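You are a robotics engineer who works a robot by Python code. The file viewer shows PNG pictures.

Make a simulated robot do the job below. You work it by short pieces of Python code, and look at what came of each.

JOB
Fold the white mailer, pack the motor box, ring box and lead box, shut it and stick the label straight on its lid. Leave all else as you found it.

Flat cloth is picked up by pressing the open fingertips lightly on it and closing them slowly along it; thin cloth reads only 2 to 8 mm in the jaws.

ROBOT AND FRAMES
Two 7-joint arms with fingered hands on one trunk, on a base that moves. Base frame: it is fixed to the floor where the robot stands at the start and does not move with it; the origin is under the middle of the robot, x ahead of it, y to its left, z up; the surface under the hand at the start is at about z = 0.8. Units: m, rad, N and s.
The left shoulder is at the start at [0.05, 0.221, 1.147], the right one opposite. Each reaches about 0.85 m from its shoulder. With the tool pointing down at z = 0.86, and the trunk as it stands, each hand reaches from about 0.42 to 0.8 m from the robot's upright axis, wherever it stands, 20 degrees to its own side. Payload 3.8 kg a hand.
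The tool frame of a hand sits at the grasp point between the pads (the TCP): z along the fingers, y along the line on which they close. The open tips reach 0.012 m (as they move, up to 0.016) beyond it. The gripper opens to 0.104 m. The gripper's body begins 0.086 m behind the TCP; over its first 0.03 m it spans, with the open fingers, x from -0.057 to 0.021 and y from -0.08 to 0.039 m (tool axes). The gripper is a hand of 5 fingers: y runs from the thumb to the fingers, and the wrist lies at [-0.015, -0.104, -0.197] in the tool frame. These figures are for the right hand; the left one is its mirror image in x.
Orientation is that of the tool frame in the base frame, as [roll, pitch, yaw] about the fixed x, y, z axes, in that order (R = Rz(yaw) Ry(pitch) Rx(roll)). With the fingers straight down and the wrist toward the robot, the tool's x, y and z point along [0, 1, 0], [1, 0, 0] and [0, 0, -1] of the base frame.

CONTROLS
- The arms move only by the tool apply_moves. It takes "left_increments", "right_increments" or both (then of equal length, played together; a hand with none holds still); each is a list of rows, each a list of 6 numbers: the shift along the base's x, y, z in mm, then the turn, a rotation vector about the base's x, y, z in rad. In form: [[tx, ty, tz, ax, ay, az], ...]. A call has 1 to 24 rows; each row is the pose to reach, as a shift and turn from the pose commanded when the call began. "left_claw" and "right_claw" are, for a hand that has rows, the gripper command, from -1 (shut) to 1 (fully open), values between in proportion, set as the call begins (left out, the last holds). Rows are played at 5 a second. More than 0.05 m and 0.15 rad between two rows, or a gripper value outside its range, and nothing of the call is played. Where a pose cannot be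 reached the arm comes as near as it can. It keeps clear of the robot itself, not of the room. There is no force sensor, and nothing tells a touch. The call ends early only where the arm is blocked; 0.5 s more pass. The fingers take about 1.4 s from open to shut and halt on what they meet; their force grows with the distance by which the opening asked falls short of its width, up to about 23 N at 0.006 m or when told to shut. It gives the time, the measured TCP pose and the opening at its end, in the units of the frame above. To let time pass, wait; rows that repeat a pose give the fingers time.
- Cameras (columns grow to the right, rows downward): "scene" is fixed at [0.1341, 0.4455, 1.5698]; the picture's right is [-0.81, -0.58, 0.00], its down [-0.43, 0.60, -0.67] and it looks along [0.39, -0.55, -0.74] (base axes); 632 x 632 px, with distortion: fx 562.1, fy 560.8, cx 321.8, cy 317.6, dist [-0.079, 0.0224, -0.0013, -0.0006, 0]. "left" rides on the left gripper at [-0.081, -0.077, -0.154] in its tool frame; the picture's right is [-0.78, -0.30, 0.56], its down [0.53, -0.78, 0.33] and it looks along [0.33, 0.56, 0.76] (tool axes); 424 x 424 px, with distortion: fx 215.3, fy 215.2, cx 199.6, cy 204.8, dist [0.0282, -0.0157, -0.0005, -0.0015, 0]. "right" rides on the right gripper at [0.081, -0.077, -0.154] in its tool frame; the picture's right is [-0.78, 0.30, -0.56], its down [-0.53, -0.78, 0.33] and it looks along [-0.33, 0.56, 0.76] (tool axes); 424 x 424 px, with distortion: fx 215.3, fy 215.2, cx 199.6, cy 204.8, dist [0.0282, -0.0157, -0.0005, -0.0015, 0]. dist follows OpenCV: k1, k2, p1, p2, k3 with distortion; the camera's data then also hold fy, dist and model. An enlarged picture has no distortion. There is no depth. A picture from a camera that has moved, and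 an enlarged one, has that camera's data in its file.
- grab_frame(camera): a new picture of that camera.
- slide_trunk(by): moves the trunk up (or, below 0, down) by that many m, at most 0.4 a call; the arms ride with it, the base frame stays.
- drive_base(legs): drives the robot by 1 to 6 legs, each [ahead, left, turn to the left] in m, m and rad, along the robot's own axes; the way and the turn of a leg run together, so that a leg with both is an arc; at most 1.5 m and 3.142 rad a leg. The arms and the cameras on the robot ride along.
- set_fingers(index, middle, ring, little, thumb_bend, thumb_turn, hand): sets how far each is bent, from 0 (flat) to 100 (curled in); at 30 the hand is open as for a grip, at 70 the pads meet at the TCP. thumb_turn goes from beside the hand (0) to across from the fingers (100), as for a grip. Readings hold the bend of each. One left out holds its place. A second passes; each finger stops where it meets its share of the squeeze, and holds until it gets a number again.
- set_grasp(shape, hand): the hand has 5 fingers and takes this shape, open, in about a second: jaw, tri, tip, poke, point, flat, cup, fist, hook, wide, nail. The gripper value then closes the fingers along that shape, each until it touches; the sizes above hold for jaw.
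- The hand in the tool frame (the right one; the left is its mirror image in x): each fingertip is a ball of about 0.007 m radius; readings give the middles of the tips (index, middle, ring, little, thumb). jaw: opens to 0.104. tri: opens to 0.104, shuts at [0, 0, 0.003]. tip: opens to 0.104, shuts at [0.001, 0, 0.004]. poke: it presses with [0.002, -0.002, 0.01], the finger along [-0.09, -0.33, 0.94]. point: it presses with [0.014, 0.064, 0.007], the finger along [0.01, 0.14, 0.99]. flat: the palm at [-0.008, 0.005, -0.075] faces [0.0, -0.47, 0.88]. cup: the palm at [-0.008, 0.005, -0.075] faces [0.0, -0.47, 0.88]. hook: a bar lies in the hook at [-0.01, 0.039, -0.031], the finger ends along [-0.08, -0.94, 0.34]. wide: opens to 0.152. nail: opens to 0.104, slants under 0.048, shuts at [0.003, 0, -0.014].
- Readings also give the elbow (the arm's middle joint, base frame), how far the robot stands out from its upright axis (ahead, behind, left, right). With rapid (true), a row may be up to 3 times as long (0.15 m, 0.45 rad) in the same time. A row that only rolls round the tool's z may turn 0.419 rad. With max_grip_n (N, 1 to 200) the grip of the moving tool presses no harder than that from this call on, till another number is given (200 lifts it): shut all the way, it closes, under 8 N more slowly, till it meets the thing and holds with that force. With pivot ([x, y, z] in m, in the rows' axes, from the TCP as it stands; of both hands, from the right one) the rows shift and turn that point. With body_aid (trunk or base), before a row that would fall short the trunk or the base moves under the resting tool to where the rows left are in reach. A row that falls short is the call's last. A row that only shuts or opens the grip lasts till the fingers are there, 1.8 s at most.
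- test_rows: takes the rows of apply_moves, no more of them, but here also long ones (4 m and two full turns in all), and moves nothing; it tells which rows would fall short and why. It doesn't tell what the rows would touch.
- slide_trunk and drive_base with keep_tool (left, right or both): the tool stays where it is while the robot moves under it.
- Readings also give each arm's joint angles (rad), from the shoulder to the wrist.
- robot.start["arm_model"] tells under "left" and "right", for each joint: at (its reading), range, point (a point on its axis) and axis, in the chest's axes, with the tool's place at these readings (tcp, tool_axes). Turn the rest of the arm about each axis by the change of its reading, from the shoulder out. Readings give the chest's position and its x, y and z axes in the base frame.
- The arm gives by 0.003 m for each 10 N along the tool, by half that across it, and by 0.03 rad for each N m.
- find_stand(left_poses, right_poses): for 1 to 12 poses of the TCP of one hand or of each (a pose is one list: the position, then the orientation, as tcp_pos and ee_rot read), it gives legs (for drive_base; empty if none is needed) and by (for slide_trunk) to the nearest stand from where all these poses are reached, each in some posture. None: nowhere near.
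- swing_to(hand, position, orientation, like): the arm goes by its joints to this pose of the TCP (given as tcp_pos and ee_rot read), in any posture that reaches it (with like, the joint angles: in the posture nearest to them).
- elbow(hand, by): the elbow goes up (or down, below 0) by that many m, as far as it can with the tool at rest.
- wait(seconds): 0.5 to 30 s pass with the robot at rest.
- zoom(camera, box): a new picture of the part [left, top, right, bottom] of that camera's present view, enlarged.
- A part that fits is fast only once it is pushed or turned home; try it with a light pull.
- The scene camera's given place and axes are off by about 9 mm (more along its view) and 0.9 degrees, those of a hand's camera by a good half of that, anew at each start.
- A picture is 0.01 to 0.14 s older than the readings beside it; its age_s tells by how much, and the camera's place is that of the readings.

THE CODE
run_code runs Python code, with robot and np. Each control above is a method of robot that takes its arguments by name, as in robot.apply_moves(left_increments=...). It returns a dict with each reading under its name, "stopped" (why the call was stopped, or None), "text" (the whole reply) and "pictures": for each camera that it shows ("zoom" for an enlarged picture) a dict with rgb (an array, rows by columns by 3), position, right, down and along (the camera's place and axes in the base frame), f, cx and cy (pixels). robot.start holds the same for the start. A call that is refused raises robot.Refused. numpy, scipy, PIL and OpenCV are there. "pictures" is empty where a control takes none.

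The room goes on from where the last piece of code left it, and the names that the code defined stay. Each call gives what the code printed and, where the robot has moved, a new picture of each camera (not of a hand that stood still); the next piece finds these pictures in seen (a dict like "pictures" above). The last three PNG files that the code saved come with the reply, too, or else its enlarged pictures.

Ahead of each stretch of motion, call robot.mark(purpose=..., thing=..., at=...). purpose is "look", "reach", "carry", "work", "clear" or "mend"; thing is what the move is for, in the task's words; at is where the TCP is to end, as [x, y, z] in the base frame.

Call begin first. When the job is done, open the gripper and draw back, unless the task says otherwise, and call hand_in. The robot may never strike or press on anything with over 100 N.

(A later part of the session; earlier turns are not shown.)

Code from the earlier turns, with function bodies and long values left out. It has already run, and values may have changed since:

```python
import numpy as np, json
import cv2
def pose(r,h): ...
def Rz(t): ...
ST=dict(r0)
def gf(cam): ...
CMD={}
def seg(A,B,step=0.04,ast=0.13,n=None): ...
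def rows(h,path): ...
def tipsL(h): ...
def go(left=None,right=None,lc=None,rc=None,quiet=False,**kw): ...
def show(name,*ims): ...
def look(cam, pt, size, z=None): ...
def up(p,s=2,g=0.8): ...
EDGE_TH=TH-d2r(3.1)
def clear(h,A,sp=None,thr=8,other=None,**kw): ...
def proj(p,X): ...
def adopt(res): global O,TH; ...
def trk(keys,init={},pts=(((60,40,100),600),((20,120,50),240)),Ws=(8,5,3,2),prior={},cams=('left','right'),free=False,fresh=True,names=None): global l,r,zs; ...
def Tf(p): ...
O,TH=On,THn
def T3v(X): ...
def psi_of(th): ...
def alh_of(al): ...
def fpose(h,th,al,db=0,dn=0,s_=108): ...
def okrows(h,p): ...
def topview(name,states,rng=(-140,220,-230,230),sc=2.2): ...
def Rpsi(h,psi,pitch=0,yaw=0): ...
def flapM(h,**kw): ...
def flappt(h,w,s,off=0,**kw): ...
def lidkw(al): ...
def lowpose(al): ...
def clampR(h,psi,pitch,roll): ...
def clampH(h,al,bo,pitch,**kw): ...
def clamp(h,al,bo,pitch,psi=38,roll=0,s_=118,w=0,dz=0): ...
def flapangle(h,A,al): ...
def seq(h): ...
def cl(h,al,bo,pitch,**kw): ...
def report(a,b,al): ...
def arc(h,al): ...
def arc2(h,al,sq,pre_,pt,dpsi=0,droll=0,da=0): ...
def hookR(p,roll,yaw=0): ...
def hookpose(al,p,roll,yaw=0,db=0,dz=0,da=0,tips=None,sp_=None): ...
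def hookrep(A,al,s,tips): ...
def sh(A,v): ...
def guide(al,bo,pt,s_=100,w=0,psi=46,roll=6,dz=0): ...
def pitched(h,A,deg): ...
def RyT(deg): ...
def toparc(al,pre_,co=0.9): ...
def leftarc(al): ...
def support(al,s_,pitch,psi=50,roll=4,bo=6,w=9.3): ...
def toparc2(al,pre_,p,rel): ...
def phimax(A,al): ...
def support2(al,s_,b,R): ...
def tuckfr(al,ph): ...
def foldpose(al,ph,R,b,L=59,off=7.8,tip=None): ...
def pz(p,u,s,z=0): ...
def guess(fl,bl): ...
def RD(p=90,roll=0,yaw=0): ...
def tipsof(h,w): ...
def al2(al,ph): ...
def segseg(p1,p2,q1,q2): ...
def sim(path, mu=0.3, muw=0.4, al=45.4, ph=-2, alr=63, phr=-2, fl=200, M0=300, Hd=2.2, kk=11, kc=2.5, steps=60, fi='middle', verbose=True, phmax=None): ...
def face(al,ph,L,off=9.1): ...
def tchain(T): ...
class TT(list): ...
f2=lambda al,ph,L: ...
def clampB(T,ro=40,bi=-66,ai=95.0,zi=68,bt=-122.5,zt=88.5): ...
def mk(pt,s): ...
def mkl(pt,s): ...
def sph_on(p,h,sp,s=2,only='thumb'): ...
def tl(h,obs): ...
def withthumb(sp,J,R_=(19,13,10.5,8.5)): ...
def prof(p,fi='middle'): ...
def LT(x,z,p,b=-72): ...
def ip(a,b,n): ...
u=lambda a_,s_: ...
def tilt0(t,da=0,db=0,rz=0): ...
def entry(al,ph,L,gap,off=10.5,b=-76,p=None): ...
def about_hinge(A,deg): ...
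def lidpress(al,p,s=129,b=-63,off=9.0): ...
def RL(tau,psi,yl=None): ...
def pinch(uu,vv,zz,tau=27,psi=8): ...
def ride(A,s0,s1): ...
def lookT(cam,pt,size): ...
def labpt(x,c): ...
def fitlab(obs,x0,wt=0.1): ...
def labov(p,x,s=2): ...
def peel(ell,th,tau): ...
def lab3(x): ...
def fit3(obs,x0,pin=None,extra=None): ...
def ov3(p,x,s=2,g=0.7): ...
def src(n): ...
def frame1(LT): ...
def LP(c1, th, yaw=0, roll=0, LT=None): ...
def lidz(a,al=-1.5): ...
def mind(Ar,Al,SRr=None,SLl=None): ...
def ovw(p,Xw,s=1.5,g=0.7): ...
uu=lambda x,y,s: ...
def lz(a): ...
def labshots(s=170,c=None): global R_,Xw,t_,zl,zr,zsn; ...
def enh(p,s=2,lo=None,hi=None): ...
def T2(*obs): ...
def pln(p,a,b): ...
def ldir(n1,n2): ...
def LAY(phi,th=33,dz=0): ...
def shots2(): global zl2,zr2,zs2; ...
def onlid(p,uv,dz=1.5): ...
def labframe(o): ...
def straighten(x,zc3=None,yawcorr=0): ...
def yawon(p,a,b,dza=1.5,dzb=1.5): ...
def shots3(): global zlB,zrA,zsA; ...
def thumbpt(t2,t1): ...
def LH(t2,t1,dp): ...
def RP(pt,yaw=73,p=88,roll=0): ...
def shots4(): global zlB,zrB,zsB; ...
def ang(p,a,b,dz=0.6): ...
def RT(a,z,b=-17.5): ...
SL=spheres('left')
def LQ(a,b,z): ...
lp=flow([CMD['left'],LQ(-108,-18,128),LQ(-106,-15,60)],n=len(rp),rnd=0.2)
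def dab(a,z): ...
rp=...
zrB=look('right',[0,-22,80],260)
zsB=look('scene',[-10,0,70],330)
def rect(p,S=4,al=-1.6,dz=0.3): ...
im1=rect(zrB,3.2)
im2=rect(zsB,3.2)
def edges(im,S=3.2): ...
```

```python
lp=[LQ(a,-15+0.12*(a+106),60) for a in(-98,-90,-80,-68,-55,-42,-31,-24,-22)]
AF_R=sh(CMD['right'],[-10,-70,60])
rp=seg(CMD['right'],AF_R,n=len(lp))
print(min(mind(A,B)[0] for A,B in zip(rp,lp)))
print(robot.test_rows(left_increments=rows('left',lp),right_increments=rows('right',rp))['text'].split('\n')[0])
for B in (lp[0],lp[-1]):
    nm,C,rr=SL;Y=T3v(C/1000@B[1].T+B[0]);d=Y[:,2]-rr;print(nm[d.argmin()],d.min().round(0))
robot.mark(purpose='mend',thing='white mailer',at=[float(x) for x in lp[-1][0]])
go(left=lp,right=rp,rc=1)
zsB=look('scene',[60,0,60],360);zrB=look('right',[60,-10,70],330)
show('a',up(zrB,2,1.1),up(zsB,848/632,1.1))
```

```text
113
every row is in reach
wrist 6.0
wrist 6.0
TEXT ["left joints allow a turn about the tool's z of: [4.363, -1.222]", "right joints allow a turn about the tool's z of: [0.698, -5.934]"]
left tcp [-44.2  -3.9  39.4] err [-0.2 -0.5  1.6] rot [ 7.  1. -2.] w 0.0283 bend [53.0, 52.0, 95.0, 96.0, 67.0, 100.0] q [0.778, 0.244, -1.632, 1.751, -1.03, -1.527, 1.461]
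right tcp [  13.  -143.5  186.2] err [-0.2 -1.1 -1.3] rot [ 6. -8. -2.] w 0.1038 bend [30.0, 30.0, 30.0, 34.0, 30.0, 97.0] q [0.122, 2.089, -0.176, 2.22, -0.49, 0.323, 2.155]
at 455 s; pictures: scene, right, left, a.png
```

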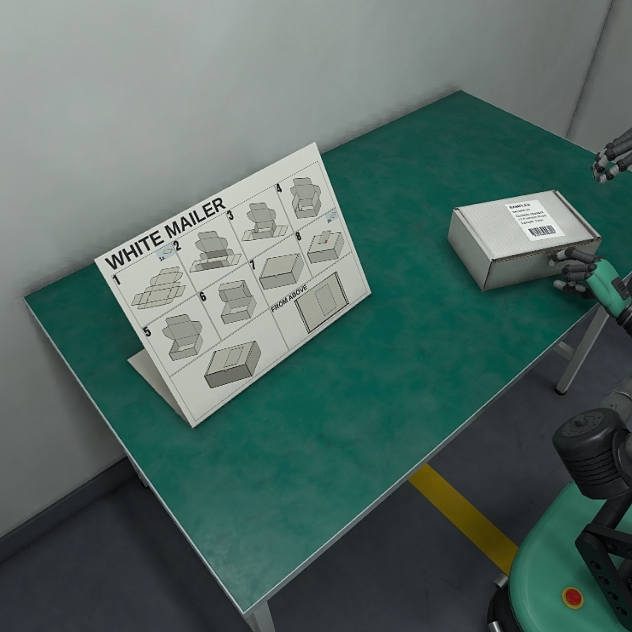

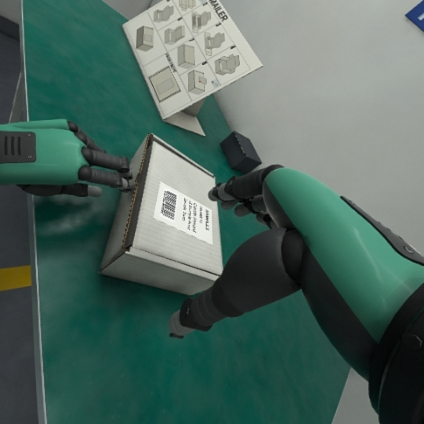

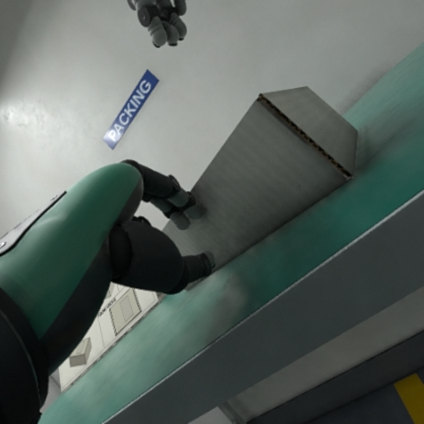

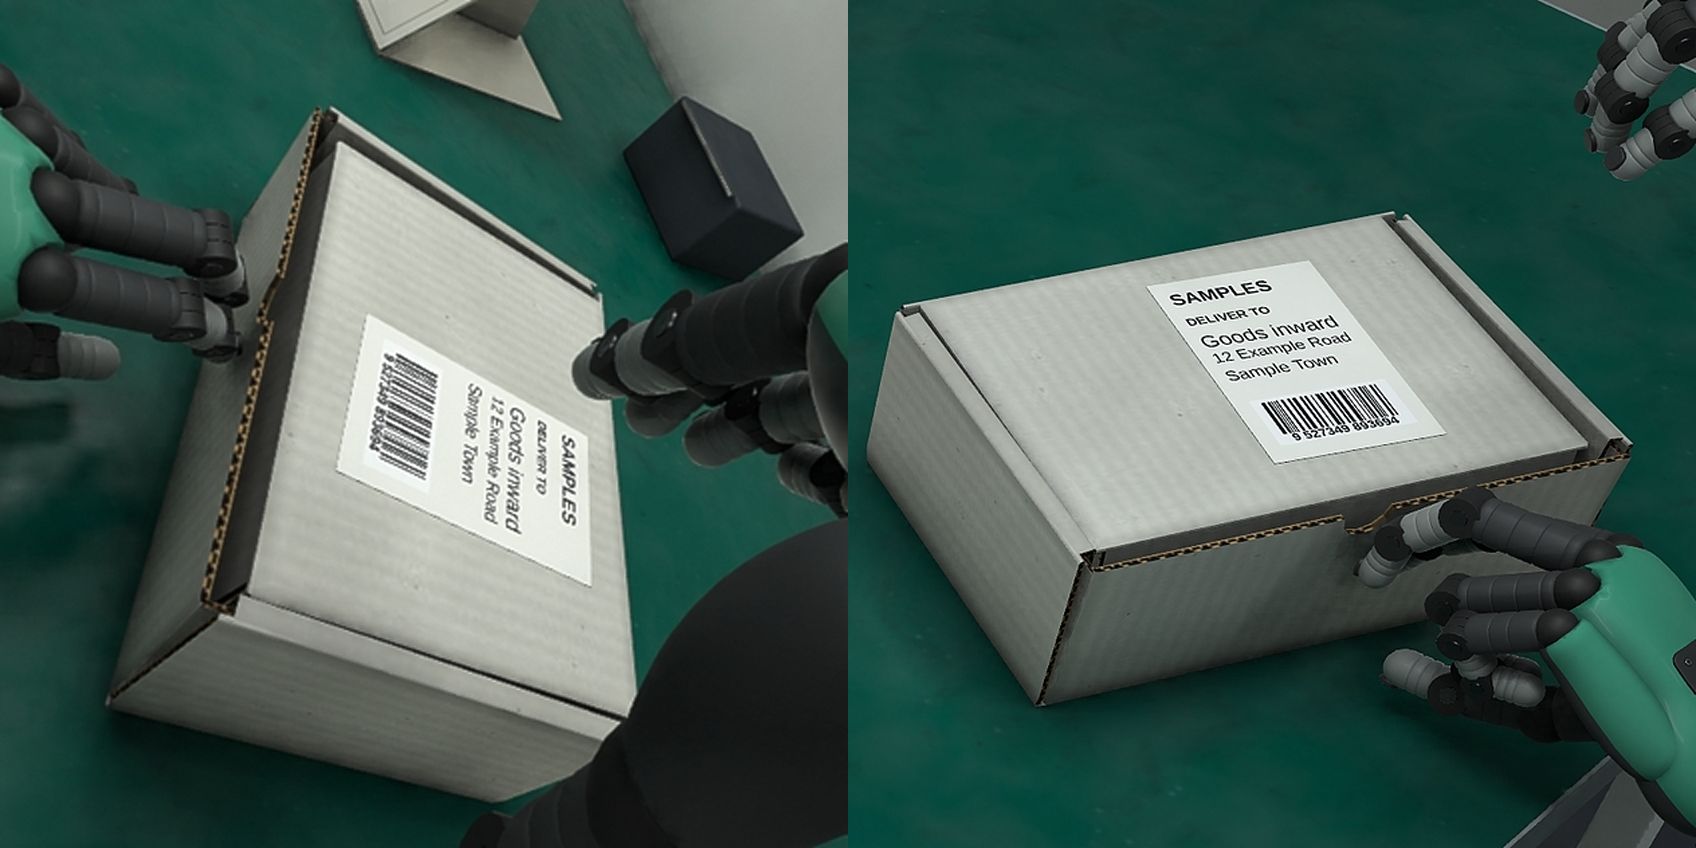

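```python
A0=CMD['left'];A1=sh(A0,[-38,8,38]);A2=sh(A0,[-95,110,165])
print(robot.test_rows(left_increments=rows('left',[A1]+seg(A1,A2,step=0.035)))['text'].split('\n')[0])
robot.mark(purpose='clear',thing='white mailer',at=[float(x) for x in A2[0]])
go(left=[sh(A0,[-12,1,6]),sh(A0,[-26,4,20]),A1],quiet=True)
go(left=seg(A1,A2,step=0.03),lc=1)
res=trk(['lid','k','f'],init=dict(da=70,db=10,rz=-2),pts=(((70,10,50),400),((60,100,50),220)),Ws=(14,10,6,3,2),free=False)
zsB=look('scene',[70,10,60],340);show('c',up(zsB,1.5,1.1))
```

```text
left hand would fall short: row 6 (row 6: joint 4 at its end (1 is at the shoulder); short by 0.014 m and 0.0 rad; the last pose is in reach with the trunk moved by 0.05 m; with body_aid the robot looks for a place from which the rows are in reach)
TEXT ["left joints allow a turn about the tool's z of: [4.538, -1.396]"]
TEXT ['left hand out of reach, approached as far as the arm can: row 6 (row 6: joint 4 at its end (1 is at the shoulder); short by 0.014 m and 0.0 rad)', "left joints allow a turn about the tool's z of: [0.0, -1.745]"]
left tcp [-134.4   97.6  194. ] err [ 4.6 -9.  -8.8] rot [ 6.  4. -5.] w 0.1024 bend [30.0, 30.0, 95.0, 96.0, 30.0, 97.0] q [0.88, 0.738, -1.492, 2.513, -0.848, -1.599, 1.183]
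{'da': 73.7, 'db': 3.1, 'dz': 0.0, 'rx': 0.0, 'ry': -0.0, 'rz': -2.2, 'lid': 97.9, 'k': 84.2, 'f': 85.5} off [ 0.  -0.5 -0.2 -1.5  2.2  2.1] n 159 med 0.20 inl 1.00
at 458 s; pictures: scene, left, a.png, b.png, c.png
```

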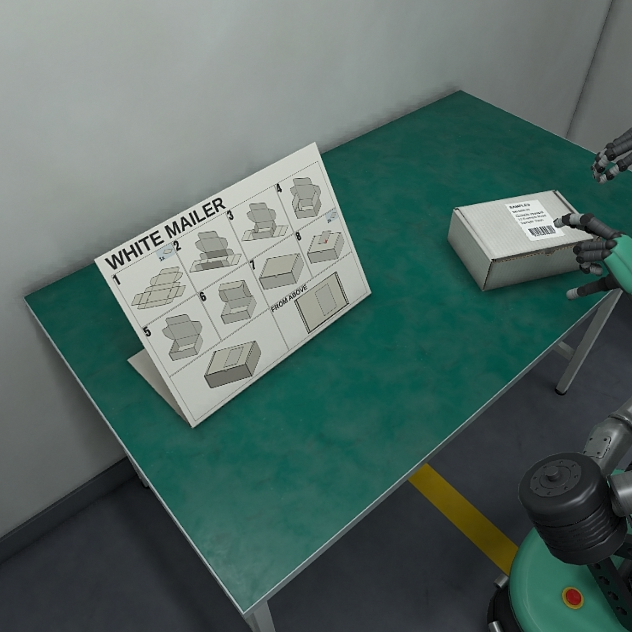

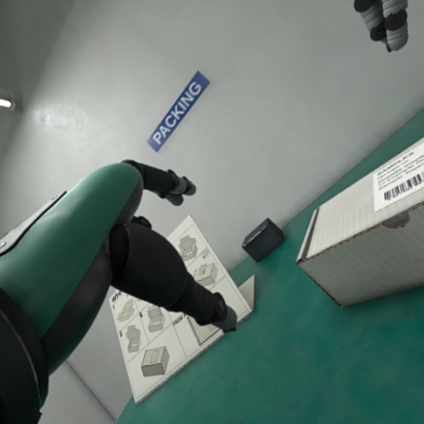

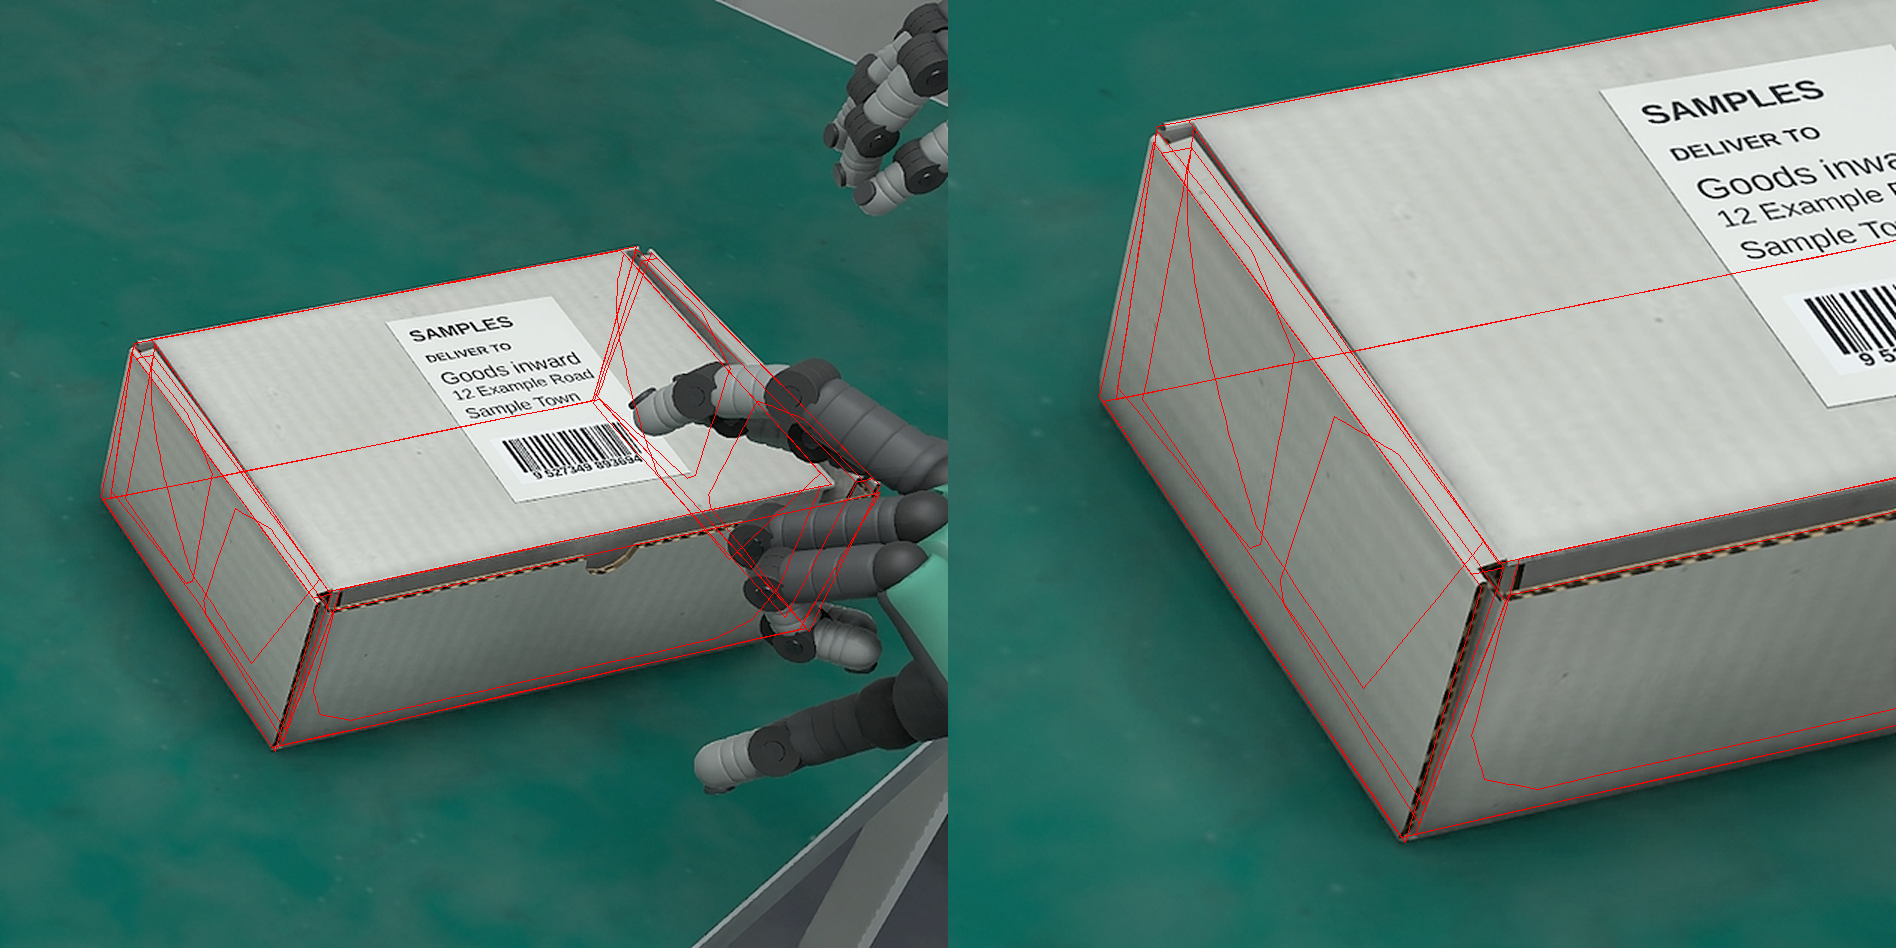

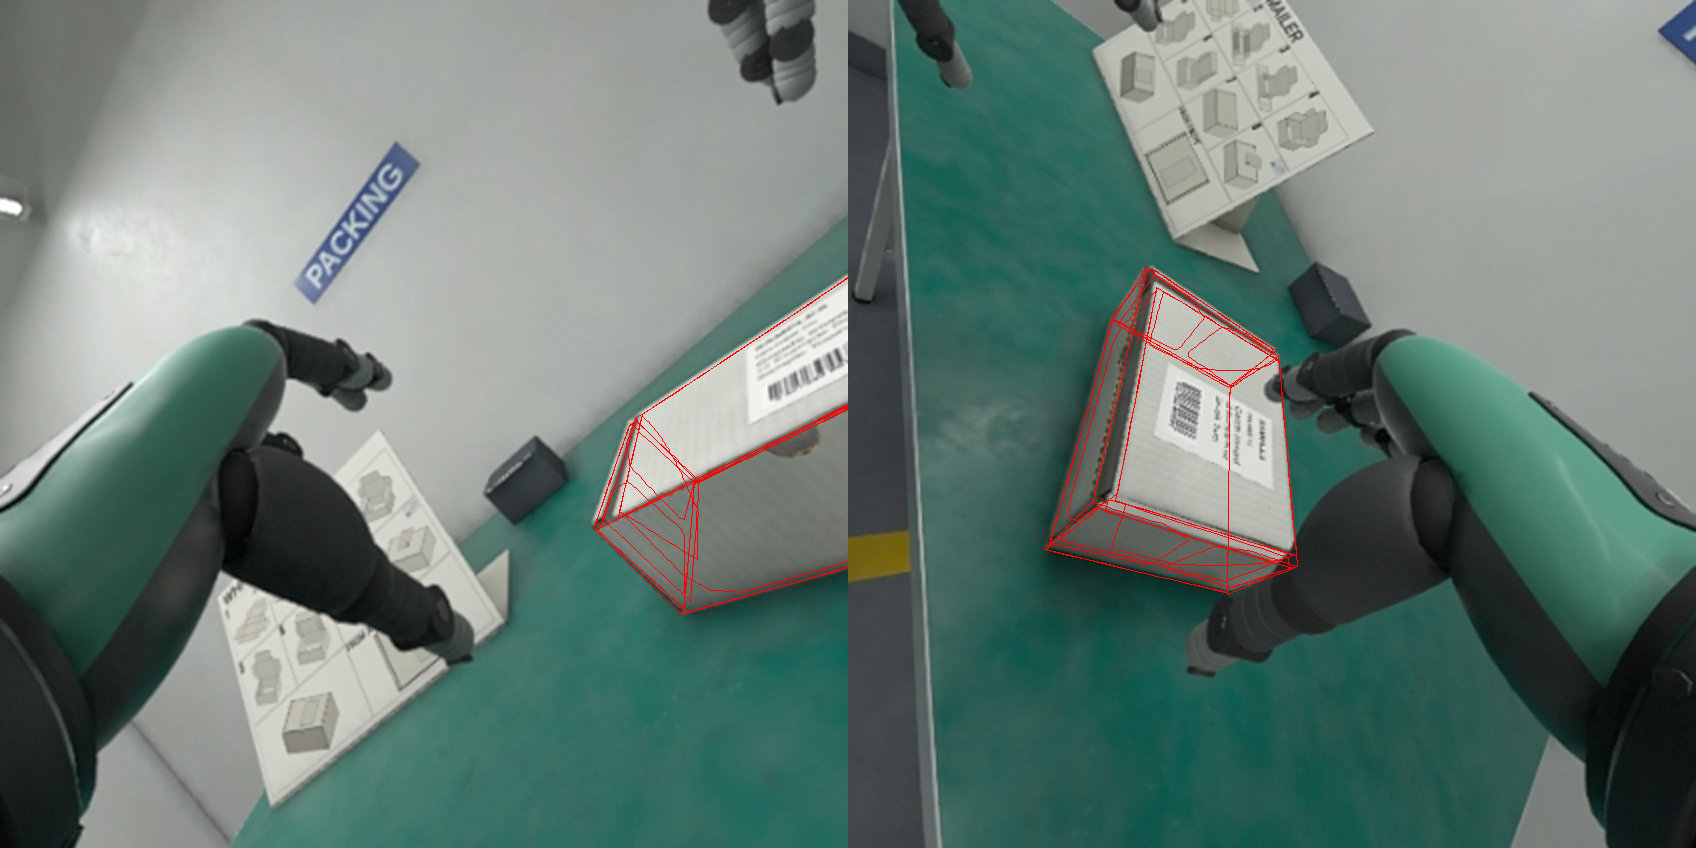

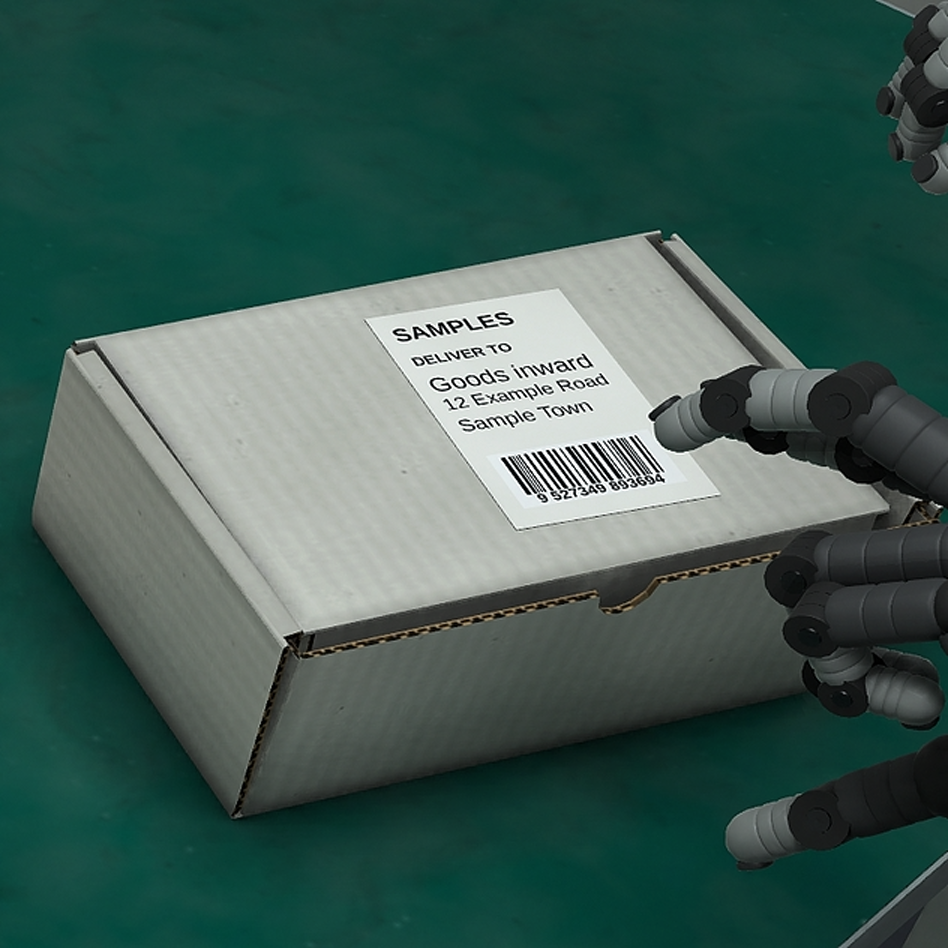

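```python
adopt(res);print('box centre in table frame',Tf(O[:2]),np.degrees(TH-EDGE_TH))
for h in('left','right'):
    o_=clear(h,pose(ST,h),thr=400);print(h,sorted([(int(s.split()[-1]),s) for s in o_])[:2],ST[h+'_gripper_width'])
zr_=look('right',[0,-10,78],300);zs_=look('scene',[0,0,70],330)
i1=rect(zr_,3.2,-2.0);i2=rect(zs_,3.2,-2.0);print(edges(i1));print(edges(i2))
p0=robot.start['pictures']['scene']['rgb'];p1=gf('scene')['rgb']
show('a',i1,i2);show('b',p0,p1)
```

```text
O [ 0.329 -0.495  0.799] TH -36.49 edge a -189.7
box centre in table frame [189.686  11.559] -24.273572092299265
left [(145, 'table:thumbT 145'), (161, 'f:thumbT 161')] 0.1024
right [(110, 'pR:indexT 110'), (111, 'iR:indexT 111')] 0.1038
{'lab near': (-2.64, -48.4, 66, 66), 'lab far': (-2.59, 65.3, 63, 63), 'lab L': (-2.92, 18.9, 88, 103), 'lab R': (-2.92, -57.2, 101, 106), 'lid front': (-0.06, -71.6, 200, 200), 'lid back': (-0.05, 84.0, 120, 160), 'lid R': (-1.09, -109.6, 105, 105)}
{'lab near': (-2.49, -47.1, 62, 66), 'lab far': (-2.68, 66.4, 63, 63), 'lab L': (-2.43, 15.2, 103, 103), 'lab R': (-2.29, -60.9, 80, 106), 'lid front': (-0.12, -70.7, 200, 200), 'lid back': (-0.13, 85.0, 160, 160), 'lid R': (0.21, -110.1, 54, 105)}
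at 458 s; pictures: a.png, b.png
```

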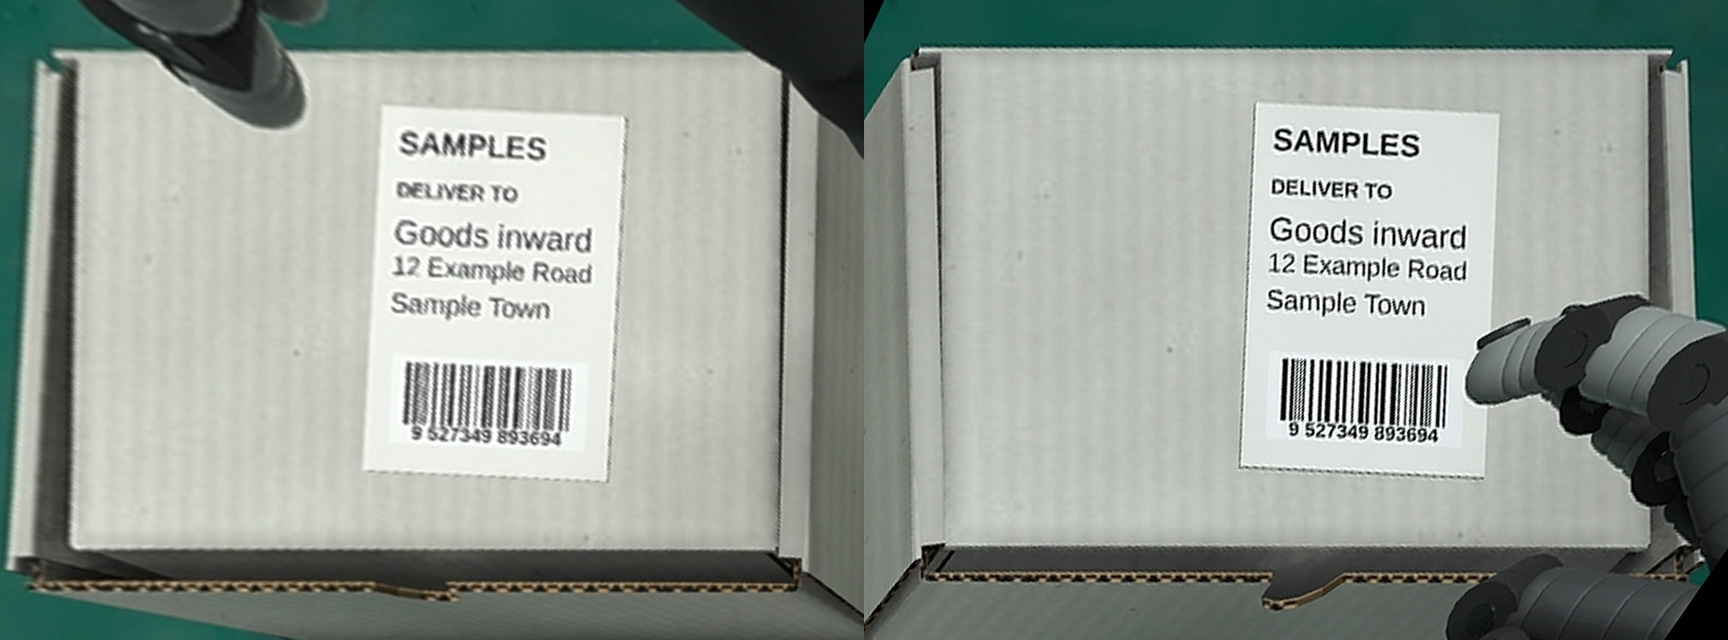

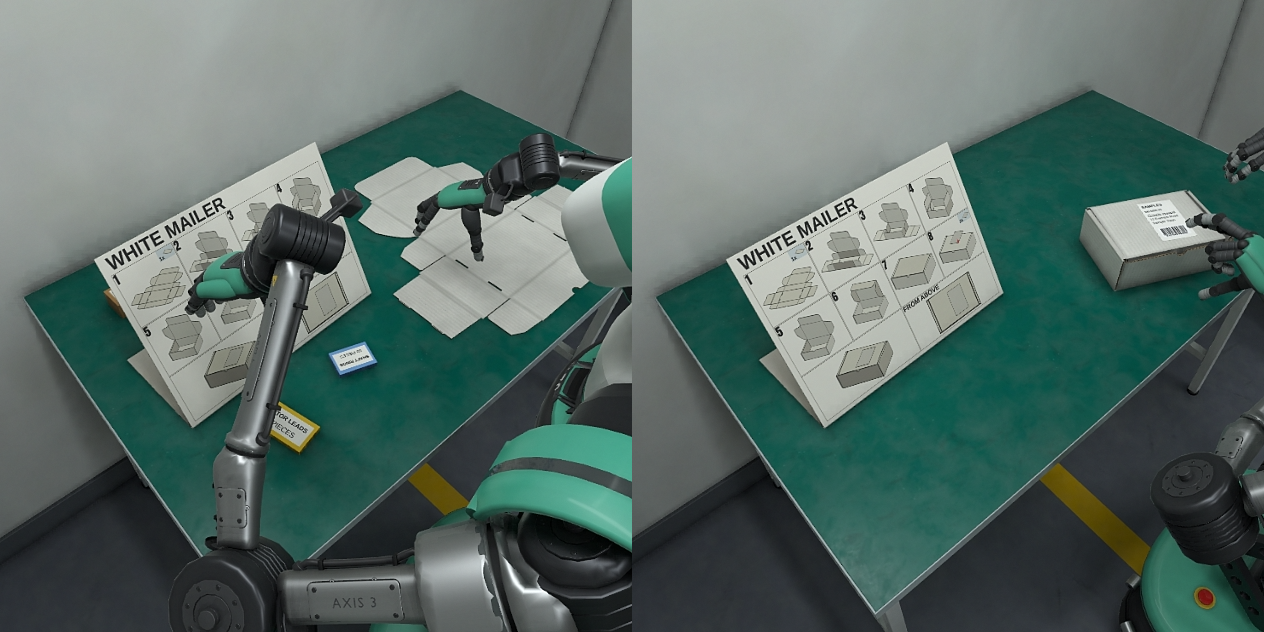

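Request:
hand_in()

```text
Handed in.
```

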